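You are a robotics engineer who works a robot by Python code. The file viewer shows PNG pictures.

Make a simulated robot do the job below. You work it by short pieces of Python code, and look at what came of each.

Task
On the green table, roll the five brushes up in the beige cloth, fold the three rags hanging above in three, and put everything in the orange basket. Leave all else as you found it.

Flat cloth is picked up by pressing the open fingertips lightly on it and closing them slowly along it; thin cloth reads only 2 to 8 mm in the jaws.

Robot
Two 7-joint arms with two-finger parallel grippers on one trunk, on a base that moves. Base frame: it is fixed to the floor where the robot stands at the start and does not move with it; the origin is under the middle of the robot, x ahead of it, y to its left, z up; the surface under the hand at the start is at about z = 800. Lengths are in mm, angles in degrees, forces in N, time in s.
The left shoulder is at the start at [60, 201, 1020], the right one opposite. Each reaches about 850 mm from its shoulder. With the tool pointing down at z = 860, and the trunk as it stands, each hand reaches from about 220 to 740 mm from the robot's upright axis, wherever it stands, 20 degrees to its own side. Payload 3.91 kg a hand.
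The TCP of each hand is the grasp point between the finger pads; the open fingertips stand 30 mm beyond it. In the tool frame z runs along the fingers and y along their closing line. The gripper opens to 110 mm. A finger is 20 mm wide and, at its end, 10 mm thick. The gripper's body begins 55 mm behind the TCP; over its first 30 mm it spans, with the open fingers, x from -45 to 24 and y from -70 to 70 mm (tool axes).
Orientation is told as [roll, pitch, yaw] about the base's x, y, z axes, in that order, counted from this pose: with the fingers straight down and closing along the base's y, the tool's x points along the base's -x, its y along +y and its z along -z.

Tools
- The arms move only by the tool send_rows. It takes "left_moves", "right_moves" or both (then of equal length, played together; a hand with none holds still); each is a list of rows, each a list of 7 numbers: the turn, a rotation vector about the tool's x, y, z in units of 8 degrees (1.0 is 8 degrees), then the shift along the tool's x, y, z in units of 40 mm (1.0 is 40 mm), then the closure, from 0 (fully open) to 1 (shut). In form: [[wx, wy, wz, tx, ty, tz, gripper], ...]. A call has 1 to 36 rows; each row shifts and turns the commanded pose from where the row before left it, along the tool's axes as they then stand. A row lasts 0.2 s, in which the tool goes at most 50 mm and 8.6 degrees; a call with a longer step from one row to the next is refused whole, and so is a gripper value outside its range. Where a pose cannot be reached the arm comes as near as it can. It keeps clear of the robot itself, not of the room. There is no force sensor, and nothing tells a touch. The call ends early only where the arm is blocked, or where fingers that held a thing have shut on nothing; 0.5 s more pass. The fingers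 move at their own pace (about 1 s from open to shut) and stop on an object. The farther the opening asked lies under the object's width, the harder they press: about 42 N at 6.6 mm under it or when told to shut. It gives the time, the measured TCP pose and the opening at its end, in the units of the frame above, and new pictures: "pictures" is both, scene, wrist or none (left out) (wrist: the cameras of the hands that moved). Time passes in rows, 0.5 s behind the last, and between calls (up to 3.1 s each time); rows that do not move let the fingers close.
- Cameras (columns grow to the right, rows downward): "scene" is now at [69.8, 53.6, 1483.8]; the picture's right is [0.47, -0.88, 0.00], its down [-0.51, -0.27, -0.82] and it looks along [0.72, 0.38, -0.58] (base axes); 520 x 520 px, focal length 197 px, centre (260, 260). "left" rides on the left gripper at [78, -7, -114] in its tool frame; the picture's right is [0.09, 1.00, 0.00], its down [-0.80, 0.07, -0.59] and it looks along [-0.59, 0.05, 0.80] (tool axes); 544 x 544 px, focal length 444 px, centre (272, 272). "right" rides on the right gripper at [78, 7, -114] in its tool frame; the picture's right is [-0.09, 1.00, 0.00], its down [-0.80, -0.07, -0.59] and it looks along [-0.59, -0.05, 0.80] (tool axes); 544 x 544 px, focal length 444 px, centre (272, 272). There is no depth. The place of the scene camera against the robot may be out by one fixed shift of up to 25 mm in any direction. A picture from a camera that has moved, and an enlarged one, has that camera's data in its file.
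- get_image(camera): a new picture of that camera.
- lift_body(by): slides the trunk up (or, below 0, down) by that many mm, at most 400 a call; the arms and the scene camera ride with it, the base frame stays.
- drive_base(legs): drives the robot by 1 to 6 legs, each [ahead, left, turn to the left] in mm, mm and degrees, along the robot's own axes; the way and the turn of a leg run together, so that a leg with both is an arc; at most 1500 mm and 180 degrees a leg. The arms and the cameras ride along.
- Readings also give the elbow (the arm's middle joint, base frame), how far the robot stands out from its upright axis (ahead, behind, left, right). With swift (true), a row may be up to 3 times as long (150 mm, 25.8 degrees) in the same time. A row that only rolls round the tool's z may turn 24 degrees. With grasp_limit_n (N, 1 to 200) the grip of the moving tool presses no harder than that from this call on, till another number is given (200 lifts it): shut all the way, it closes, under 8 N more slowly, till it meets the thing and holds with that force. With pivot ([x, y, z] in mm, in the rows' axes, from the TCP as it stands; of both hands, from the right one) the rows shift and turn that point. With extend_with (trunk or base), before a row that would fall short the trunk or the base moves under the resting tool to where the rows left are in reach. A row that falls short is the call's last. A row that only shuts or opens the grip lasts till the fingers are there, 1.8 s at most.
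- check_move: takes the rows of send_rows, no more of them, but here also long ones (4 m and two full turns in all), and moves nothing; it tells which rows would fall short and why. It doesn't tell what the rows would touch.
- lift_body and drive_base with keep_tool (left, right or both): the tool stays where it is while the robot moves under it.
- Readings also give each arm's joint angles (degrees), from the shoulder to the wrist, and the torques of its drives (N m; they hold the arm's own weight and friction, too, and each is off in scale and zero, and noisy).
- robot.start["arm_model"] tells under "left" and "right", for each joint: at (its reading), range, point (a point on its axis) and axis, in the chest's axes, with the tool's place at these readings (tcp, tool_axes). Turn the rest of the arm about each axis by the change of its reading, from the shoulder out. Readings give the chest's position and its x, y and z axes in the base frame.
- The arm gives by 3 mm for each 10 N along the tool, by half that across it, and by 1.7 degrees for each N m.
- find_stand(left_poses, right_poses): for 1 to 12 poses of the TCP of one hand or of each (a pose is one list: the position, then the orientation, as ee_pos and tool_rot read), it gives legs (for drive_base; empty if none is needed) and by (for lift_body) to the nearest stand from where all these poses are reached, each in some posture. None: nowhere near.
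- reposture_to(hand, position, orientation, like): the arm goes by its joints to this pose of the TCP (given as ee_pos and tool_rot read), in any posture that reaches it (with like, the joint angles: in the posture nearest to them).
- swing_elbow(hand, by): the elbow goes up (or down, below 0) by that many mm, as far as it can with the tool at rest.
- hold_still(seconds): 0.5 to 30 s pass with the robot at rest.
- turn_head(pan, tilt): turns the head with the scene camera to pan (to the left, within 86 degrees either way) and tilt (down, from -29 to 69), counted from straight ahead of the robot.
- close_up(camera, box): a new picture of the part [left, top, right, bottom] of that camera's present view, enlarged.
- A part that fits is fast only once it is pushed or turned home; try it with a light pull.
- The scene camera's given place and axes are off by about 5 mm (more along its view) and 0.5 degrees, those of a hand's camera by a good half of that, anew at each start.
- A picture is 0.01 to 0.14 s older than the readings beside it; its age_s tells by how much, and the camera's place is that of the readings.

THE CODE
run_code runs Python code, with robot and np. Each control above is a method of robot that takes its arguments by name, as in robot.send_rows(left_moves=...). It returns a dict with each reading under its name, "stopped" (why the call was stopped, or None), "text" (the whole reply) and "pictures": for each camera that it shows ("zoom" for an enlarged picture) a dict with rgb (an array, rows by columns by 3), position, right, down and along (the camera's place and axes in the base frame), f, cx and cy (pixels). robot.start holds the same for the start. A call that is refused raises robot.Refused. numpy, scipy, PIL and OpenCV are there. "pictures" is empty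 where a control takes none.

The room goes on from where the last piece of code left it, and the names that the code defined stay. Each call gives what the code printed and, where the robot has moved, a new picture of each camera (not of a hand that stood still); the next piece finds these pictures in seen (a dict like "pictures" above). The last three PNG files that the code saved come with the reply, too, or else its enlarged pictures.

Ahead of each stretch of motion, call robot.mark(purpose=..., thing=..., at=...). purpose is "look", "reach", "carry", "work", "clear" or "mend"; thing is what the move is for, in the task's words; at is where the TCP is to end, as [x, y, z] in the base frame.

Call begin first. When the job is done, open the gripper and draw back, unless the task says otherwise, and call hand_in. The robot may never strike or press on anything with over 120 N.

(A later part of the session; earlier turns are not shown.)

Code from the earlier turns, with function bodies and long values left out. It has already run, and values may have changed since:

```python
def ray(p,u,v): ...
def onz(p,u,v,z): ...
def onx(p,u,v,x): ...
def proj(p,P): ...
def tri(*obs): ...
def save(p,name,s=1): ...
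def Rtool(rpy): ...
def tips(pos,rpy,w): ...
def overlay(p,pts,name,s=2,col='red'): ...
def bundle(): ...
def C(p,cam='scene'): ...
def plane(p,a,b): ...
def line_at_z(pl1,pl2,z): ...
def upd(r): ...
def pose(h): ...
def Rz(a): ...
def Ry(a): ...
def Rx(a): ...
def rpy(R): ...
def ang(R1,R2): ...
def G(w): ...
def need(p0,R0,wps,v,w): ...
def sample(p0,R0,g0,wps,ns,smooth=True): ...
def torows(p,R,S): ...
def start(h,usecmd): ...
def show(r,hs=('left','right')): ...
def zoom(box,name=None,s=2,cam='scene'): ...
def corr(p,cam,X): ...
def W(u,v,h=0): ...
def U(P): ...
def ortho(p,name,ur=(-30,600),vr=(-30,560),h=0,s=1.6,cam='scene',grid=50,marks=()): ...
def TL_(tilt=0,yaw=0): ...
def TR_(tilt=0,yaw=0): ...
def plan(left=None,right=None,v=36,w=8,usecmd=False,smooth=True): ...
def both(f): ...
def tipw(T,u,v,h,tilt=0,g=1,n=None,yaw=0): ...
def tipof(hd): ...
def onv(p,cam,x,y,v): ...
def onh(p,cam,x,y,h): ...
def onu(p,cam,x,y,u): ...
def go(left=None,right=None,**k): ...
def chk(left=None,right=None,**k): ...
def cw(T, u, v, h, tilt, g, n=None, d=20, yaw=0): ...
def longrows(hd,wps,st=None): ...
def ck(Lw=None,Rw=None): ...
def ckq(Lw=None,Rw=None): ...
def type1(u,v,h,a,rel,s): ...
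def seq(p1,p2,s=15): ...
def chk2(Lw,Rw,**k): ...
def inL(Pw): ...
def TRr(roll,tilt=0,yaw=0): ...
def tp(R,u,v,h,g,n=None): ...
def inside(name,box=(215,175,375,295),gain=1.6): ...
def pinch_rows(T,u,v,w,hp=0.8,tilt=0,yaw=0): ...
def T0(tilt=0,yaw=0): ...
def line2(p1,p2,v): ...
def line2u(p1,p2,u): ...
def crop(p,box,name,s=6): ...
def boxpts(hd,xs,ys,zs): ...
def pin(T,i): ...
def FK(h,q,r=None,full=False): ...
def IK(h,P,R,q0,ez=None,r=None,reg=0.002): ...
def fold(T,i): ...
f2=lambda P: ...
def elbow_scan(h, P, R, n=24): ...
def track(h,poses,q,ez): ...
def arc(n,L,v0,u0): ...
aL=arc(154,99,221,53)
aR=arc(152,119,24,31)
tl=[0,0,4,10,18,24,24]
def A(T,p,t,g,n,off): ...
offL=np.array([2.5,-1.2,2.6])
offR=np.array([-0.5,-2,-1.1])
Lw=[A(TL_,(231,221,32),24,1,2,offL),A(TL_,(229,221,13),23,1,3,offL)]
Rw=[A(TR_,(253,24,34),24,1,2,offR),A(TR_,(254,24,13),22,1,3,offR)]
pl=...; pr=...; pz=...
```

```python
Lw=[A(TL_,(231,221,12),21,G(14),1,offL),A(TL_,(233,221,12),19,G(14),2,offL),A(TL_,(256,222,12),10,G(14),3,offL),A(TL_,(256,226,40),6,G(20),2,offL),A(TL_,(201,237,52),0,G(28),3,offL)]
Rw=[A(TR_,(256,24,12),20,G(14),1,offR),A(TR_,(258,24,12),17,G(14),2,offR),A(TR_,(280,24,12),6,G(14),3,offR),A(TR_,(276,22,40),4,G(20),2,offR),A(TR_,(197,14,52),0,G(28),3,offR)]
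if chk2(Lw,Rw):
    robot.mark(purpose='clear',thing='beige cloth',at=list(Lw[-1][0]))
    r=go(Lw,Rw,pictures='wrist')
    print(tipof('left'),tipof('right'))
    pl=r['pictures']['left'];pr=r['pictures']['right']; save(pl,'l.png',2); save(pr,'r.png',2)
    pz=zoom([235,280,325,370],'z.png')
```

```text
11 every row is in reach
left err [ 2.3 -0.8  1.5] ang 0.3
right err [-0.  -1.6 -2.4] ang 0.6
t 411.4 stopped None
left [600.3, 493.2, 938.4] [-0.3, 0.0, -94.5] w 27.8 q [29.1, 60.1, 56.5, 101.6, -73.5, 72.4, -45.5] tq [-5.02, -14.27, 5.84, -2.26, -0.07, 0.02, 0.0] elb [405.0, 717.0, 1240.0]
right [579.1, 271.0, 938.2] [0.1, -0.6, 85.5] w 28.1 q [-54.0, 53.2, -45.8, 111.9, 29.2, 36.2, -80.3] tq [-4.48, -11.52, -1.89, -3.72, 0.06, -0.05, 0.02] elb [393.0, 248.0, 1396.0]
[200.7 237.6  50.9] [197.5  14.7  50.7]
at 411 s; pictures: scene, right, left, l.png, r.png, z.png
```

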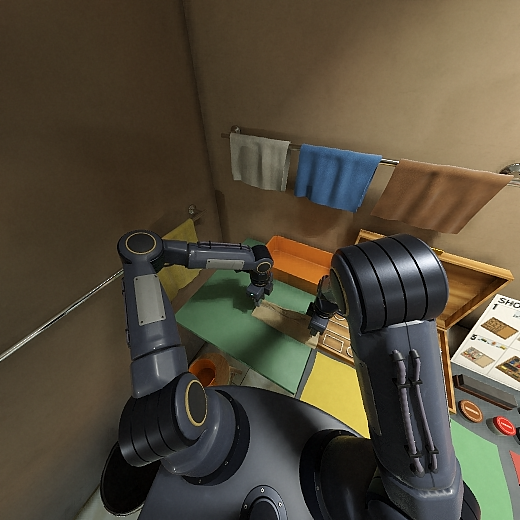

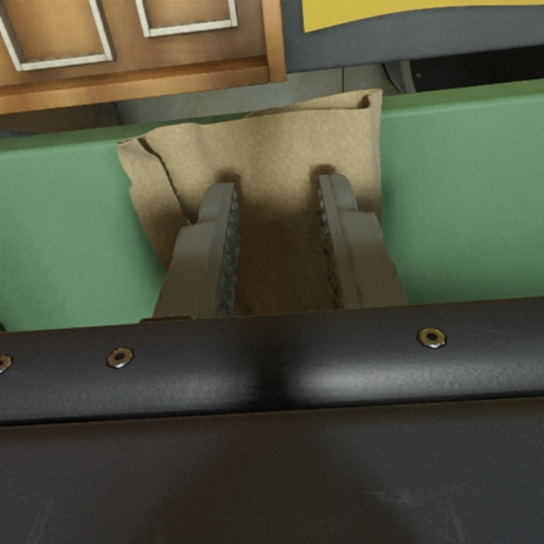

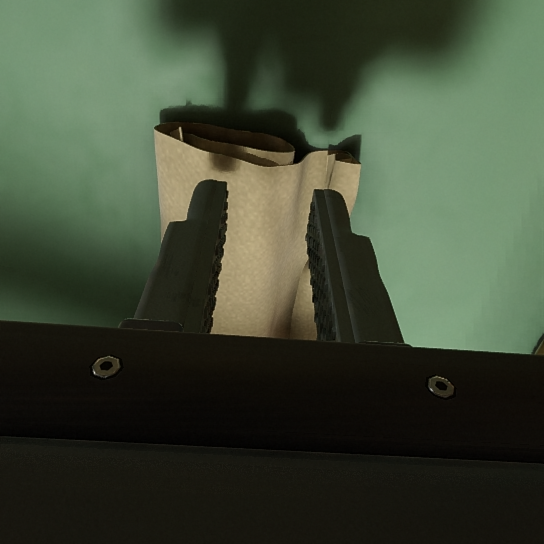

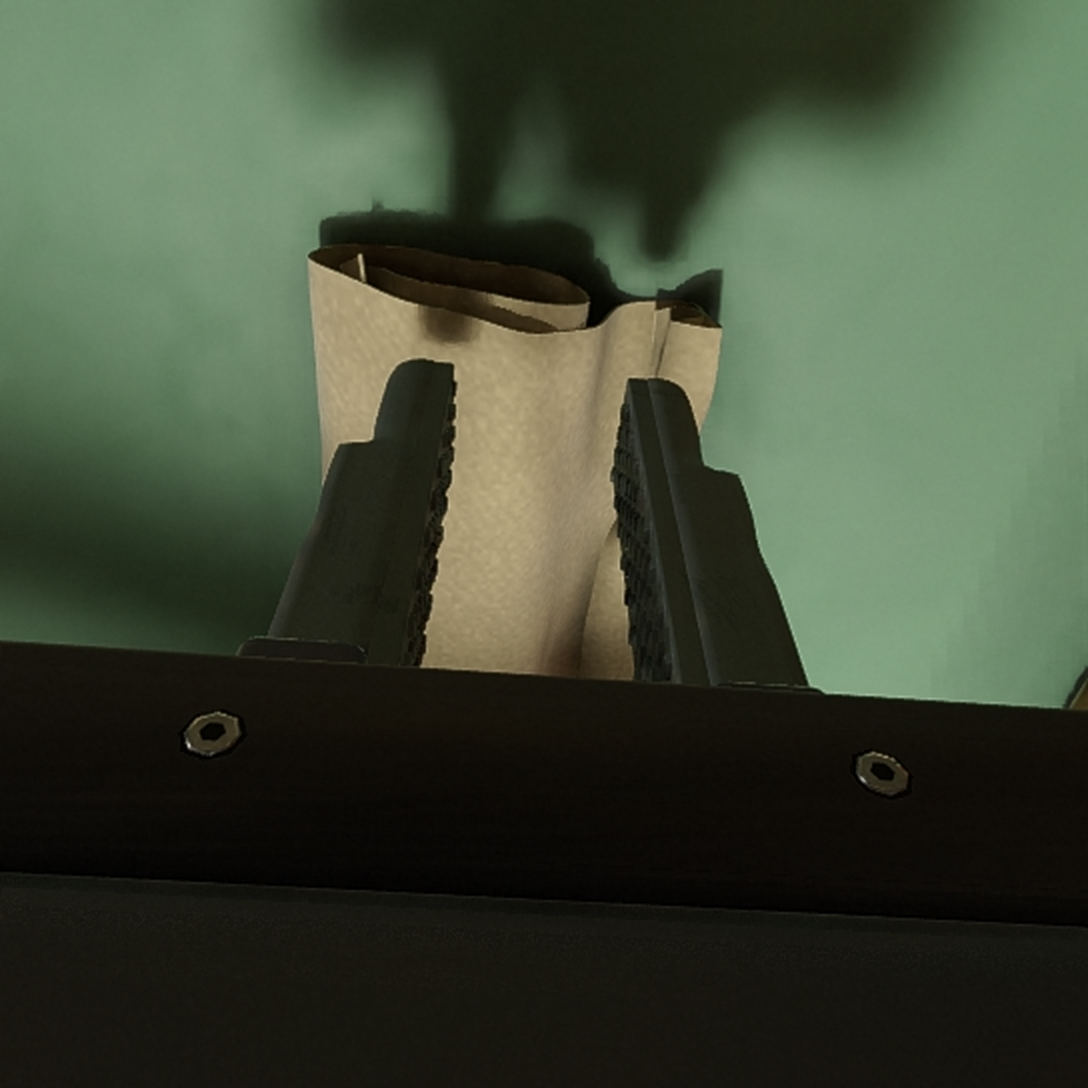

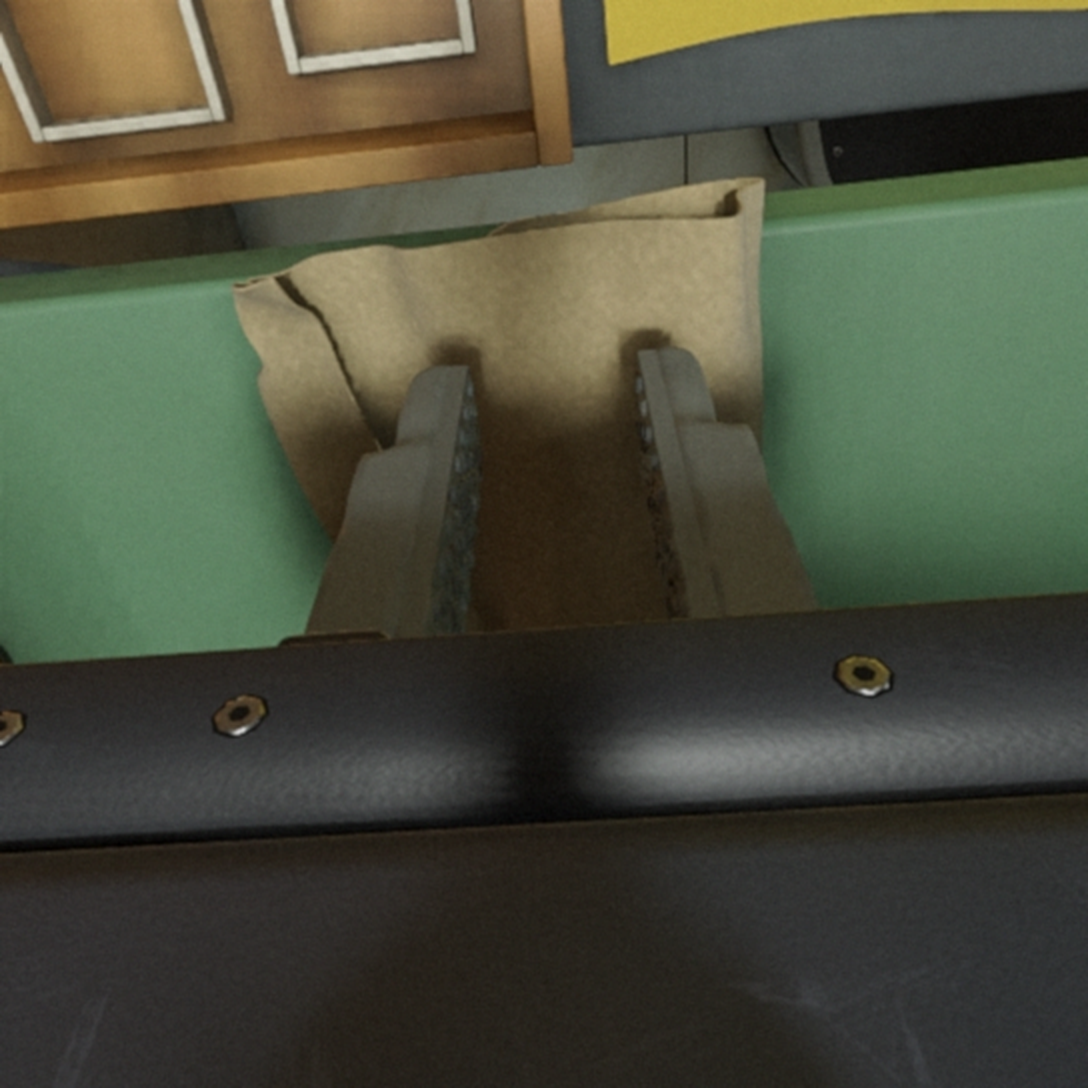

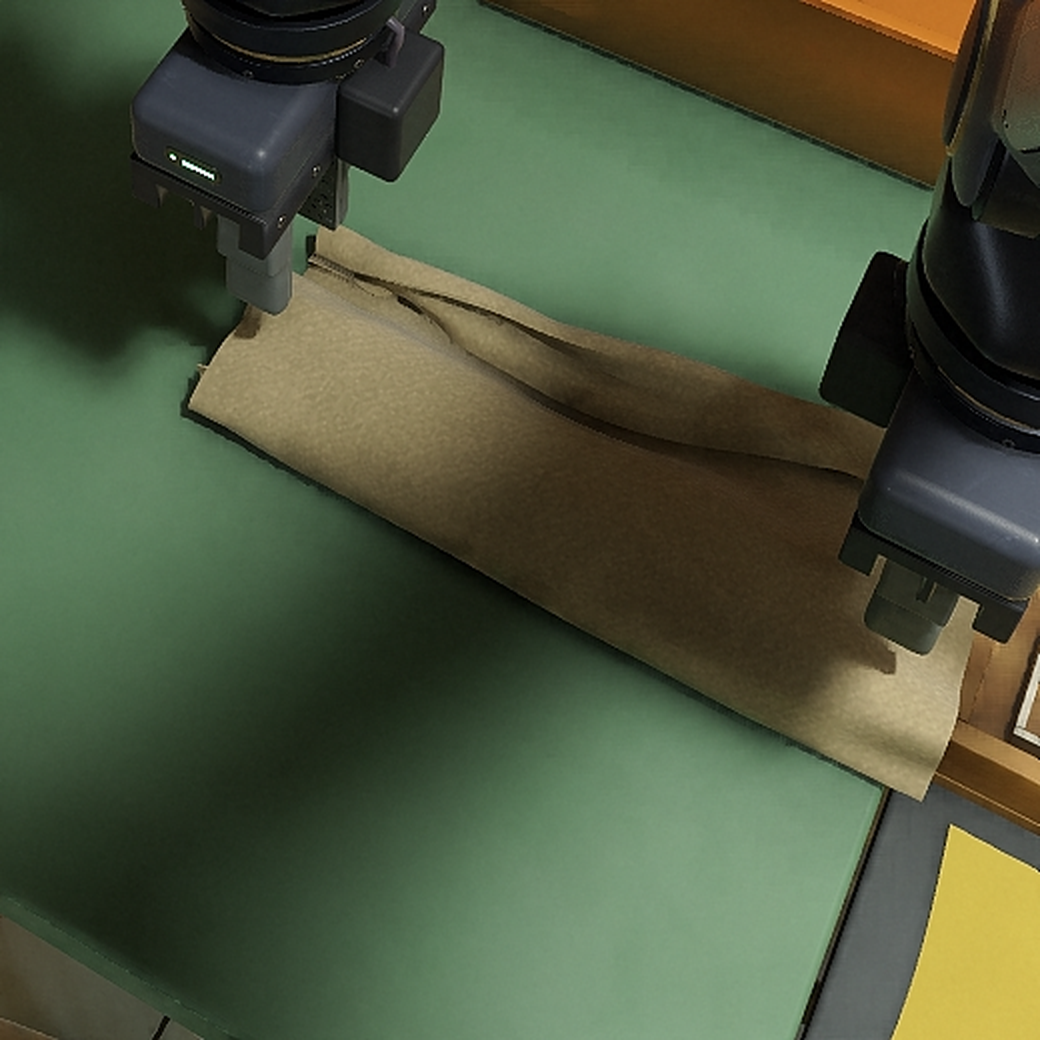

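```python
for p,h in [((310,258),12),((588,298),8),((540,275),3),((400,247),3),((540,332),22),((630,302),3),((722,327),8),((658,300),5),((362,255),8),((440,285),14)]:
    print('L',p,np.round(onh(pl,'left',p[0]/2,p[1]/2,h),1))
for p,h in [((763,180),6),((490,235),8),((640,193),3),((740,218),22),((600,220),22),((380,245),5),((235,288),8),((265,390),5),((335,550),5)]:
    print('R',p,np.round(onh(pr,'right',p[0]/2,p[1]/2,h),1))
ortho(pz,'o.png',ur=(100,330),vr=(-40,300),h=15,s=3,cam='scene',grid=25)
zl=zoom([130,90,390,220],'zl.png',cam='left')
```

```text
L (310, 258) [154.2 249.7  12. ]
L (588, 298) [210.6 245.1   8. ]
L (540, 275) [200.3 247.3   3. ]
L (400, 247) [170.9 250.5   3. ]
L (540, 332) [201.  242.7  22. ]
L (630, 302) [220.1 243.2   3. ]
L (722, 327) [239.8 241.4   8. ]
L (658, 300) [225.7 244.9   5. ]
L (362, 255) [163.9 249.8   8. ]
L (440, 285) [180.3 247.3  14. ]
R (763, 180) [153.1  -8.7   6. ]
R (490, 235) [208.9  -3.5   8. ]
R (640, 193) [177.5  -7.6   3. ]
R (740, 218) [160.4  -6.7  22. ]
R (600, 220) [186.7  -8.8  22. ]
R (380, 245) [232.4  -2.6   5. ]
R (235, 288) [264.4   2.6   8. ]
R (265, 390) [265.9  28.2   5. ]
R (335, 550) [260.6  75.9   5. ]
at 411 s; pictures: o.png, zl.png
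```

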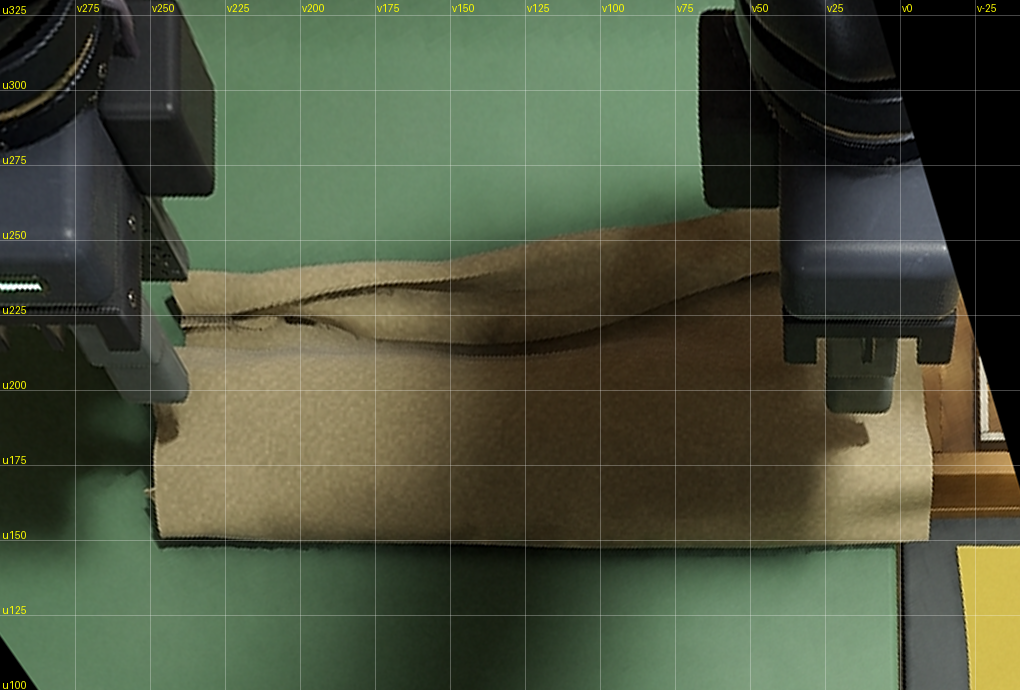

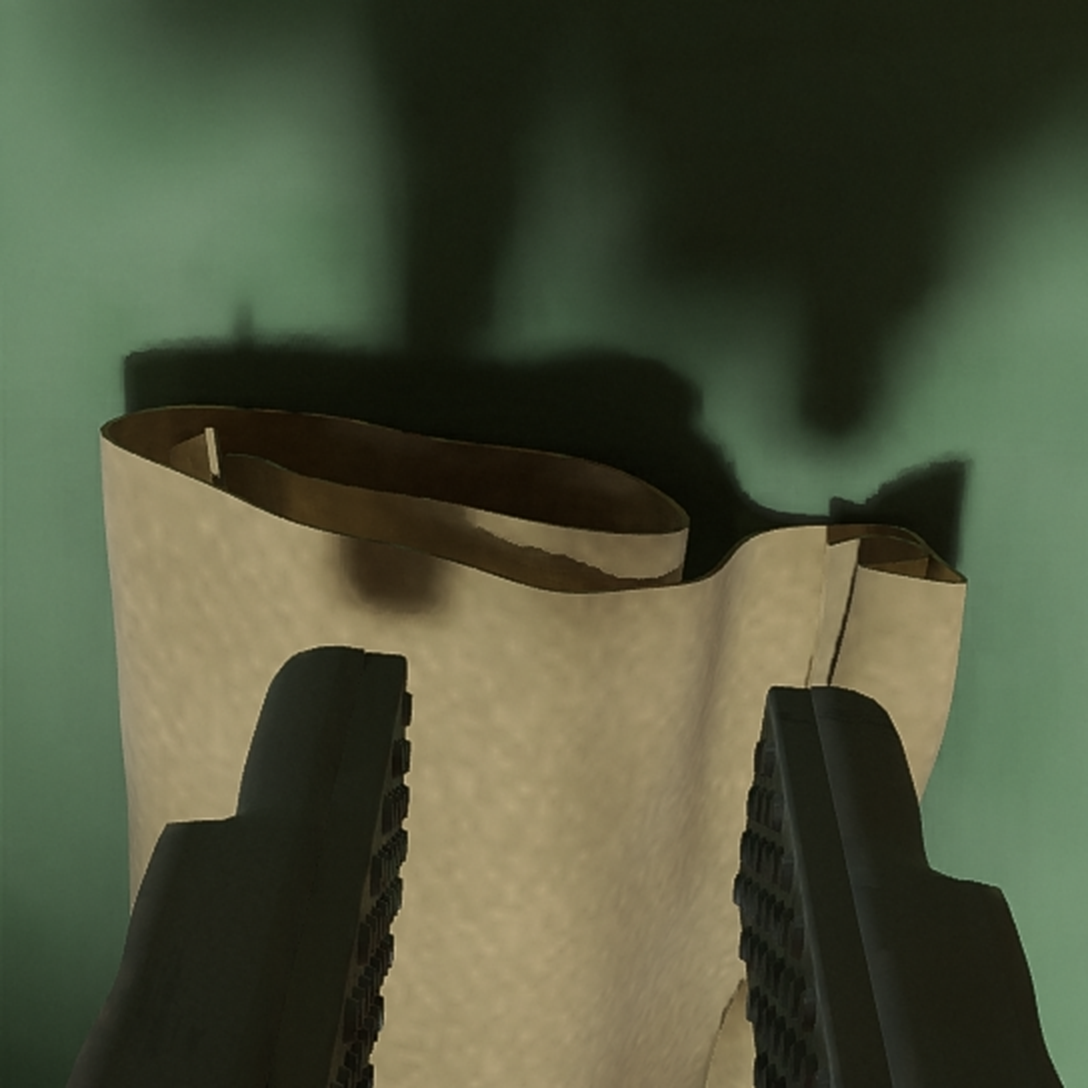

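```python
offL=np.array([2.3,-0.8,1.8]); offR=np.array([0,-1.6,-2.2])
Lw=[A(TL_,(206,237,28),0,G(27),2,offL),A(TL_,(206,237,12),0,G(27),3,offL),A(TL_,(206,237,1),0,G(27),3,offL)]
Rw=[A(TR_,(204,14,28),0,G(28),2,offR),A(TR_,(204,14,12),0,G(28),3,offR),A(TR_,(204,14,1),0,G(28),3,offR)]
if chk2(Lw,Rw):
    robot.mark(purpose='reach',thing='beige cloth roll',at=list(Lw[-1][0]))
    r=go(Lw,Rw,pictures='wrist')
    print(tipof('left'),tipof('right'))
    pl=r['pictures']['left'];pr=r['pictures']['right']; save(pl,'l.png',2); save(pr,'r.png',2)
    pz=zoom([235,280,325,370],'z.png')
```

```text
8 every row is in reach
left err [ 2.4 -1.3  5.4] ang 0.6
right err [-0.6 -1.2  1.6] ang 0.7
t 413.3 stopped None
left [605.5, 491.9, 892.1] [-0.5, -0.3, -94.5] w 26.9 q [28.7, 65.6, 52.3, 99.7, -78.4, 68.9, -44.7] tq [-4.13, -12.07, 3.58, -1.37, -0.11, 0.16, -0.07] elb [419.0, 714.0, 1211.0]
right [585.0, 270.5, 892.3] [0.4, -0.6, 85.5] w 28.3 q [-47.7, 59.0, -40.8, 110.2, 33.3, 30.6, -84.2] tq [-3.09, -9.38, -0.76, -2.53, 0.04, -0.25, -0.02] elb [427.0, 260.0, 1367.0]
[205.9 236.5   4.6] [203.3  14.7   4.8]
at 413 s; pictures: scene, right, left, l.png, r.png, z.png
```

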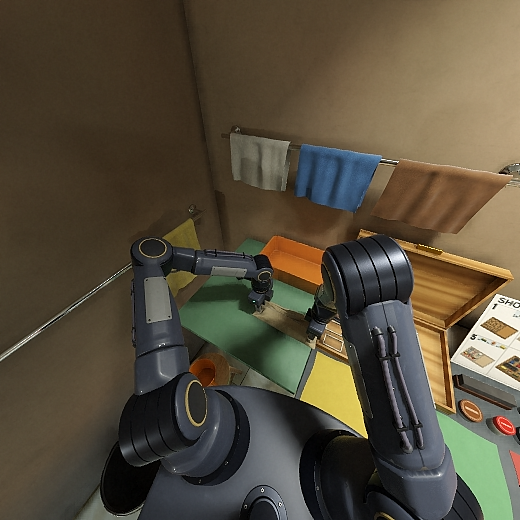

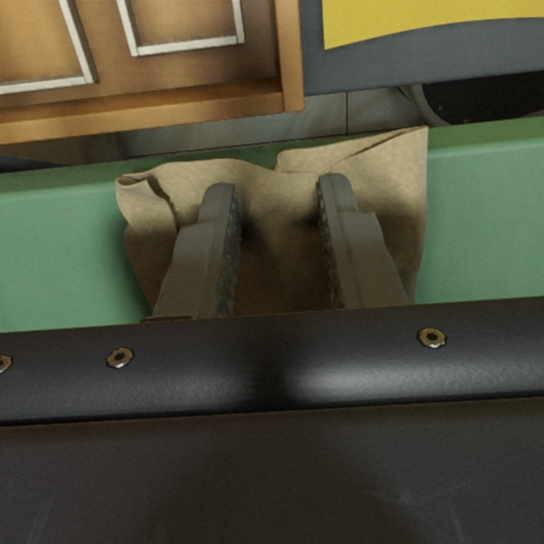

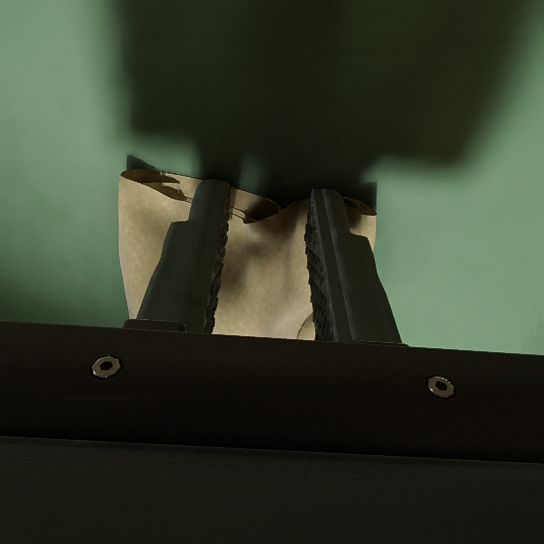

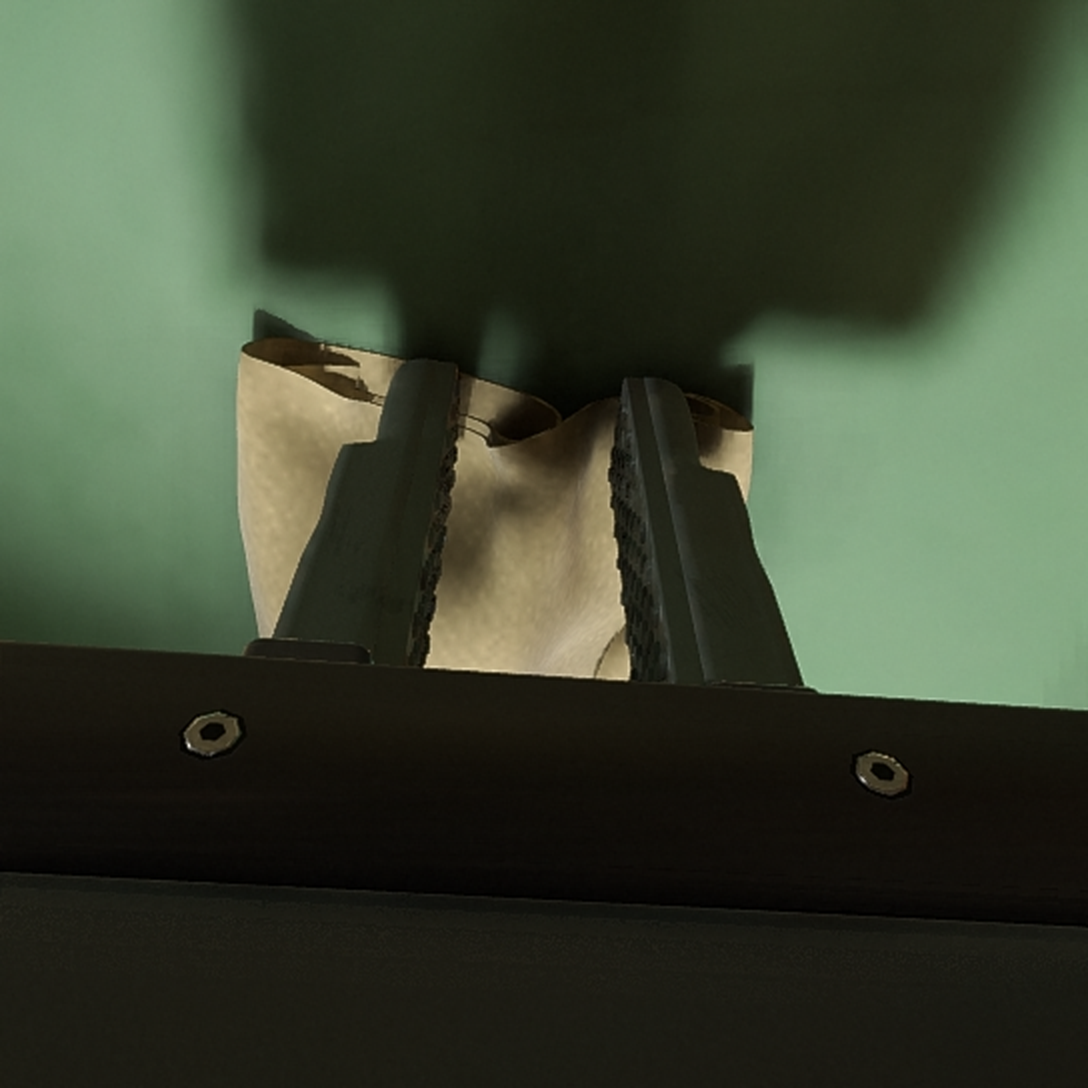

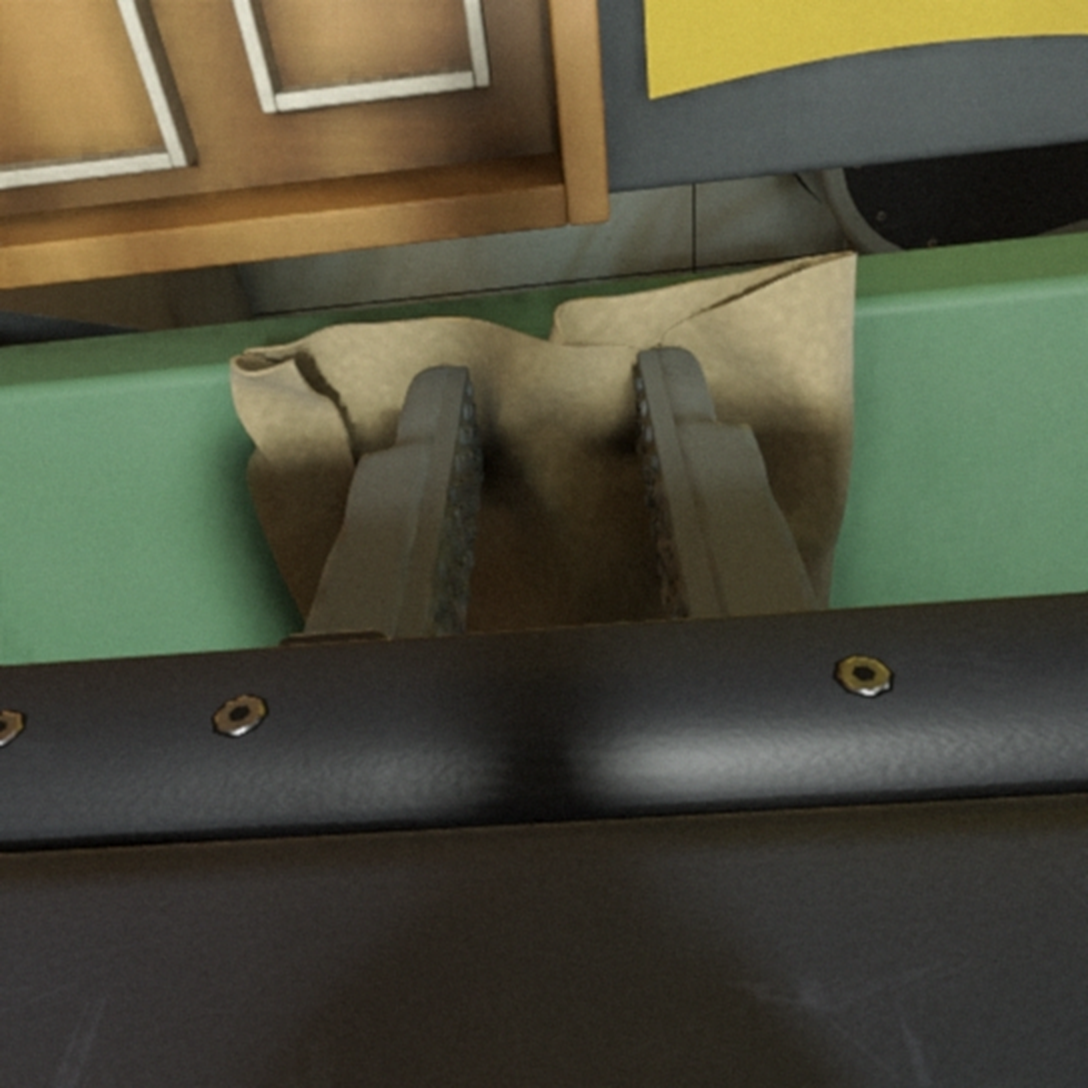

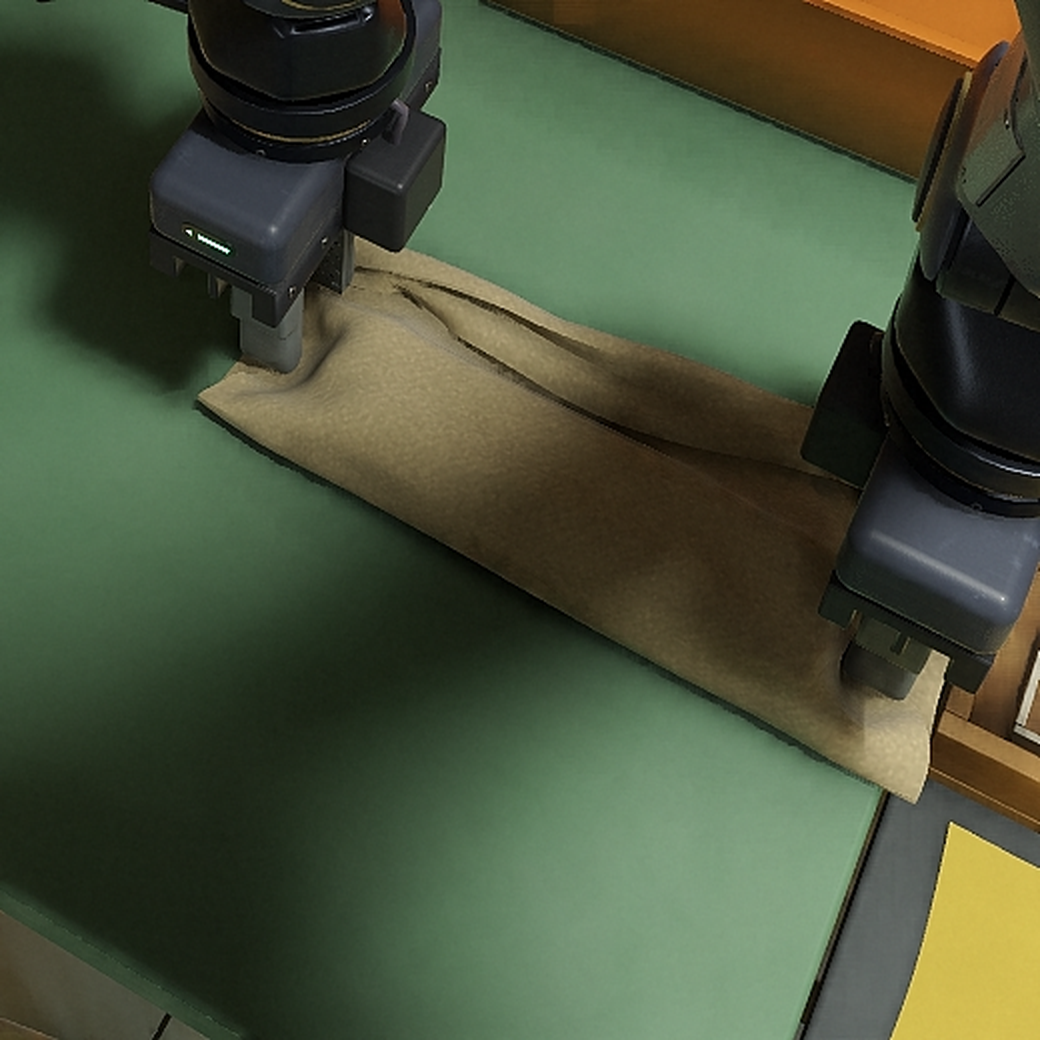

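```python
Lw=[A(TL_,(205,237,1),0,G(18),1,offL),A(TL_,(204,237,1),0,G(9),1,offL),A(TL_,(204,237,1),0,1,1,offL)]
Rw=[A(TR_,(203,14,1),0,G(18),1,offR),A(TR_,(202,14,1),0,G(9),1,offR),A(TR_,(202,14,1),0,1,1,offR)]
robot.mark(purpose='reach',thing='beige cloth roll',at=list(Lw[-1][0]))
r=go(Lw,Rw,pictures='wrist',grasp_limit_n=40)
print(tipof('left'),tipof('right'))
pl=r['pictures']['left'];pr=r['pictures']['right']
zl=zoom([130,120,390,250],'zl.png',cam='left');zr=zoom([150,90,440,240],'zr.png',cam='right')
pz=zoom([235,280,325,370],'z.png')
```

```text
left err [ 2.4 -1.5  5.4] ang 0.5
right err [-0.6 -0.8  1.8] ang 0.5
t 418.9 stopped None
left [603.5, 491.9, 892.1] [-0.5, -0.2, -94.5] w 2.5 q [28.8, 65.3, 52.2, 100.2, -78.3, 68.7, -44.5] tq [-4.22, -12.24, 3.52, -1.08, -0.07, 0.11, 0.01] elb [418.0, 715.0, 1212.0]
right [583.0, 271.0, 892.5] [0.2, -0.5, 85.5] w 3.0 q [-48.1, 58.9, -40.9, 110.6, 33.1, 30.3, -83.8] tq [-2.9, -9.57, -1.28, -2.04, -0.08, -0.31, -0.04] elb [426.0, 261.0, 1368.0]
[203.9 236.4   4.6] [201.4  15.    5. ]
at 419 s; pictures: scene, right, left, zl.png, zr.png, z.png
```

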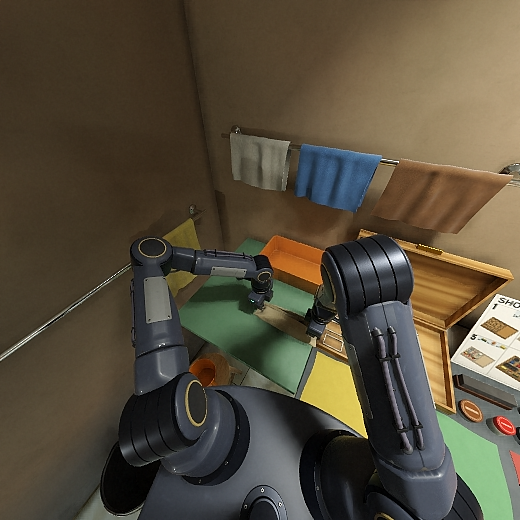

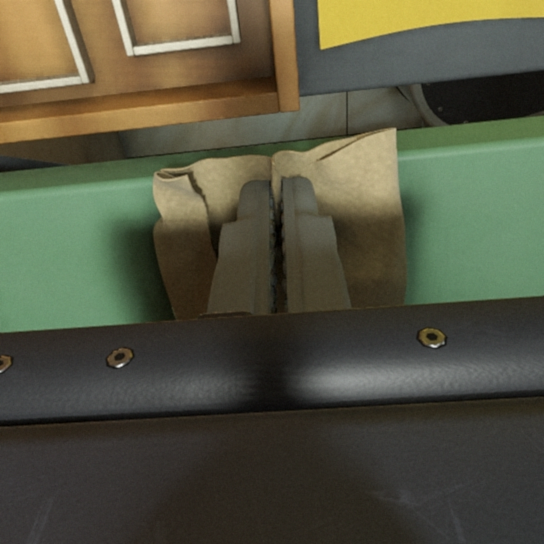

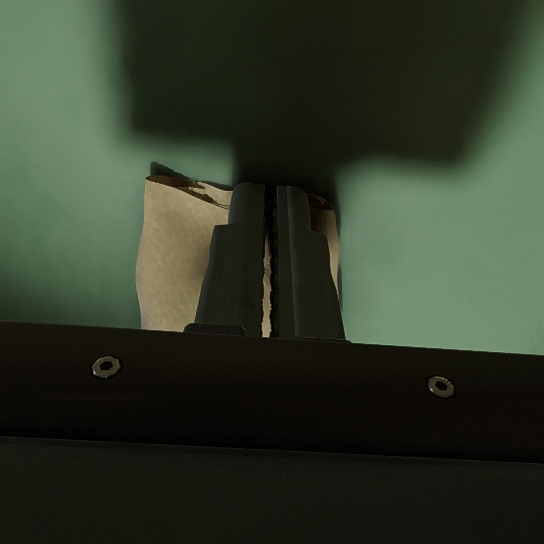

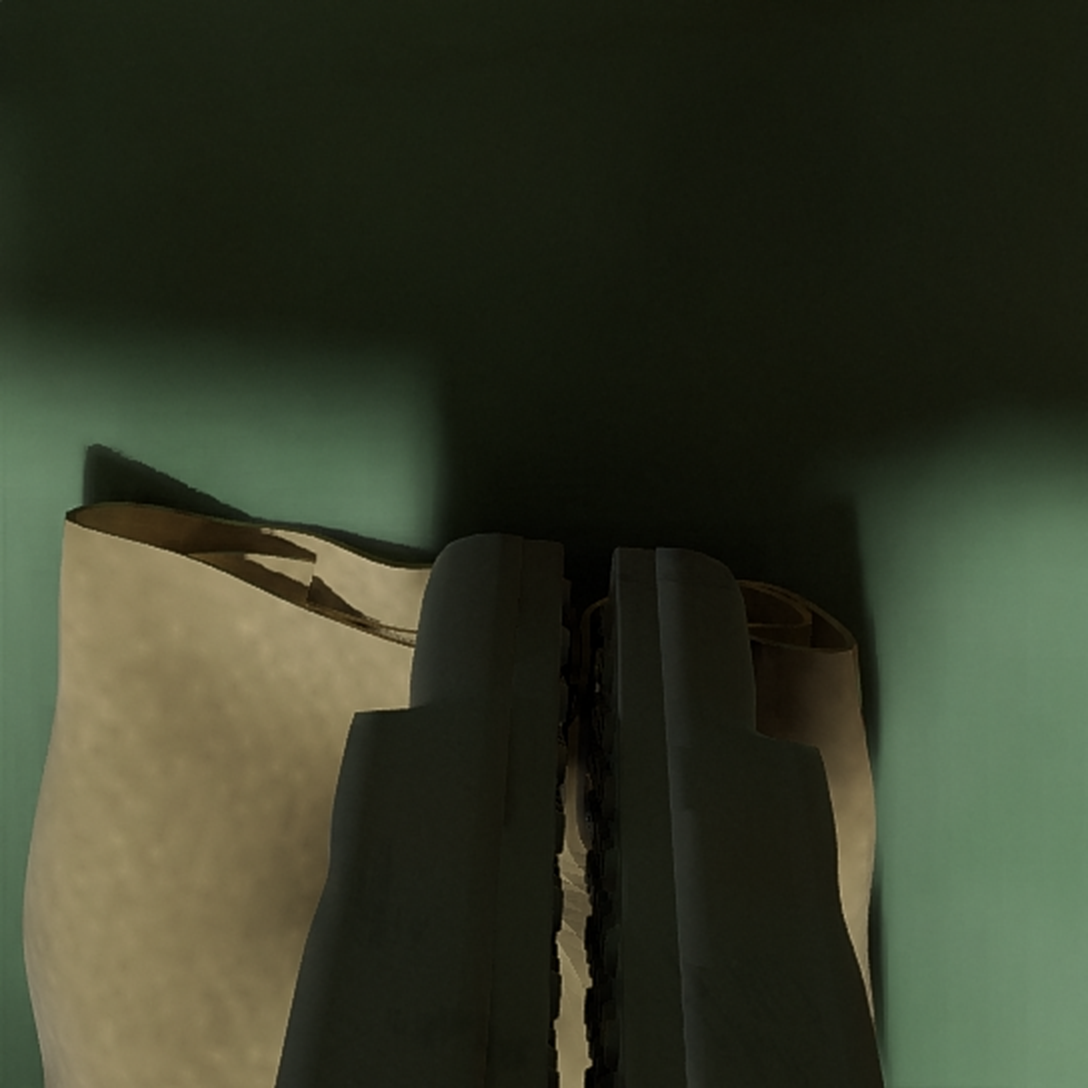

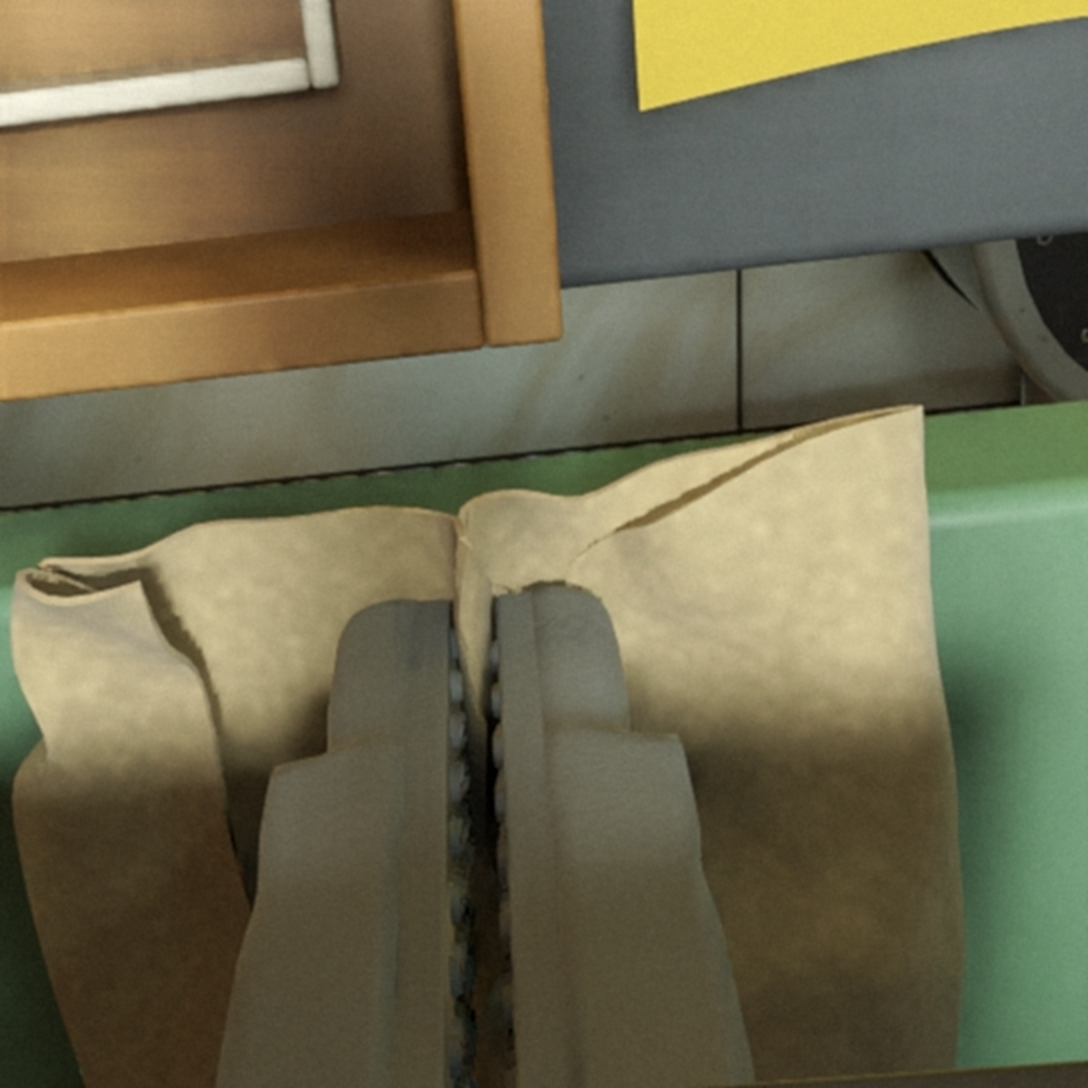

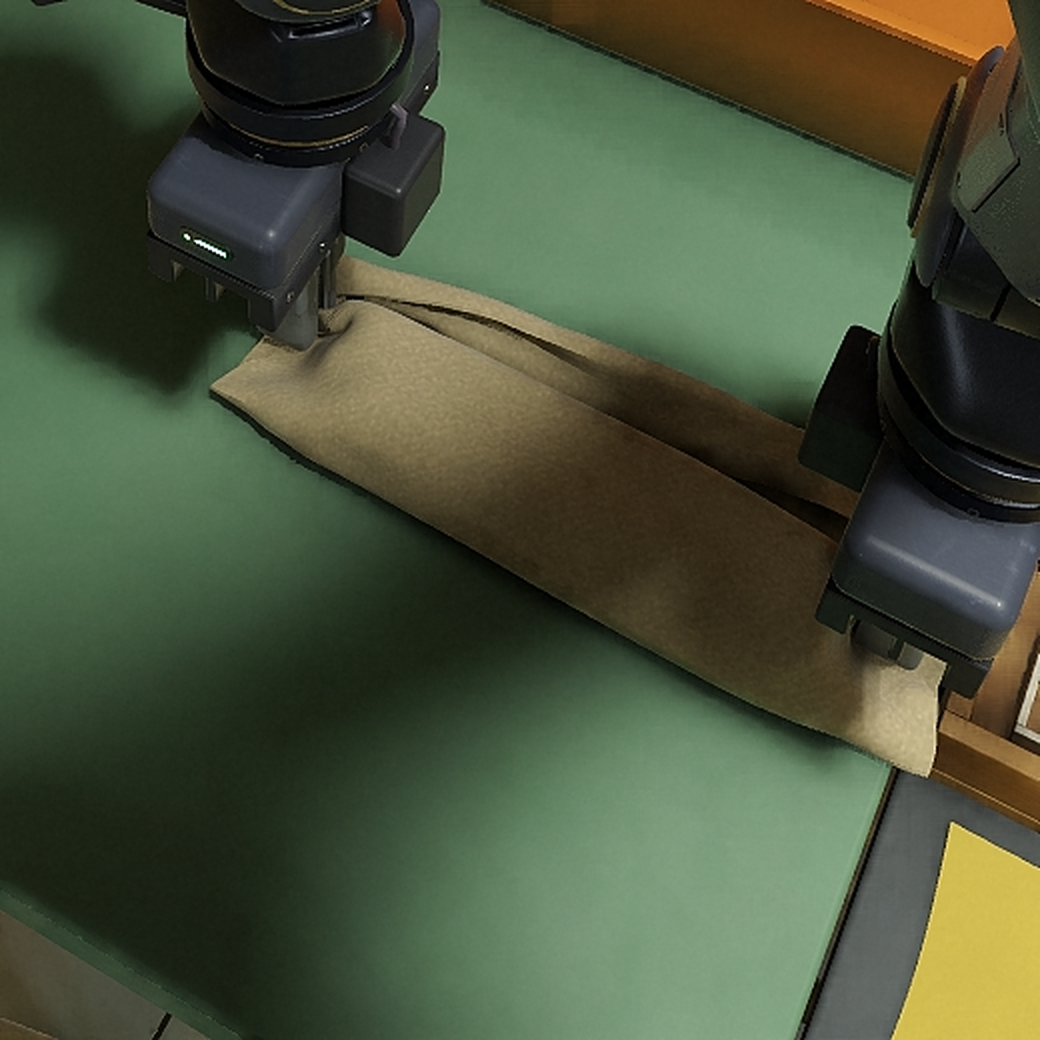

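```python
Lw=[A(TL_,(203,237,14),0,1,3,offL),A(TL_,(199,237,38),0,1,4,offL)]
Rw=[A(TR_,(201,14,14),0,1,3,offR),A(TR_,(197,14,38),0,1,4,offR)]
robot.mark(purpose='carry',thing='beige cloth roll',at=list(Lw[-1][0]))
r=go(Lw,Rw,pictures='wrist')
print(tipof('left'),tipof('right'))
pl=r['pictures']['left'];pr=r['pictures']['right']
zl=zoom([110,90,410,270],'zl.png',cam='left');zr=zoom([140,70,440,270],'zr.png',cam='right')
pz=zoom([235,280,325,370],'z.png')
```

```text
left err [ 2.5 -1.3  1.9] ang 0.6
right err [-0.8 -1.6 -2.1] ang 0.4
t 420.8 stopped None
left [598.6, 492.5, 925.6] [-0.6, -0.1, -94.5] w 2.5 q [29.3, 61.6, 55.7, 101.7, -75.0, 71.7, -44.8] tq [-5.54, -15.05, 6.19, -2.09, 0.06, 0.1, -0.05] elb [408.0, 717.0, 1232.0]
right [577.8, 270.7, 925.6] [0.1, -0.3, 85.6] w 2.8 q [-53.1, 55.0, -45.0, 112.1, 31.0, 34.6, -81.7] tq [-4.04, -12.27, -2.13, -3.98, 0.01, 0.05, -0.05] elb [399.0, 255.0, 1388.0]
[198.9 236.7  38.1] [196.3  14.1  38.1]
at 421 s; pictures: scene, right, left, zl.png, zr.png, z.png
```

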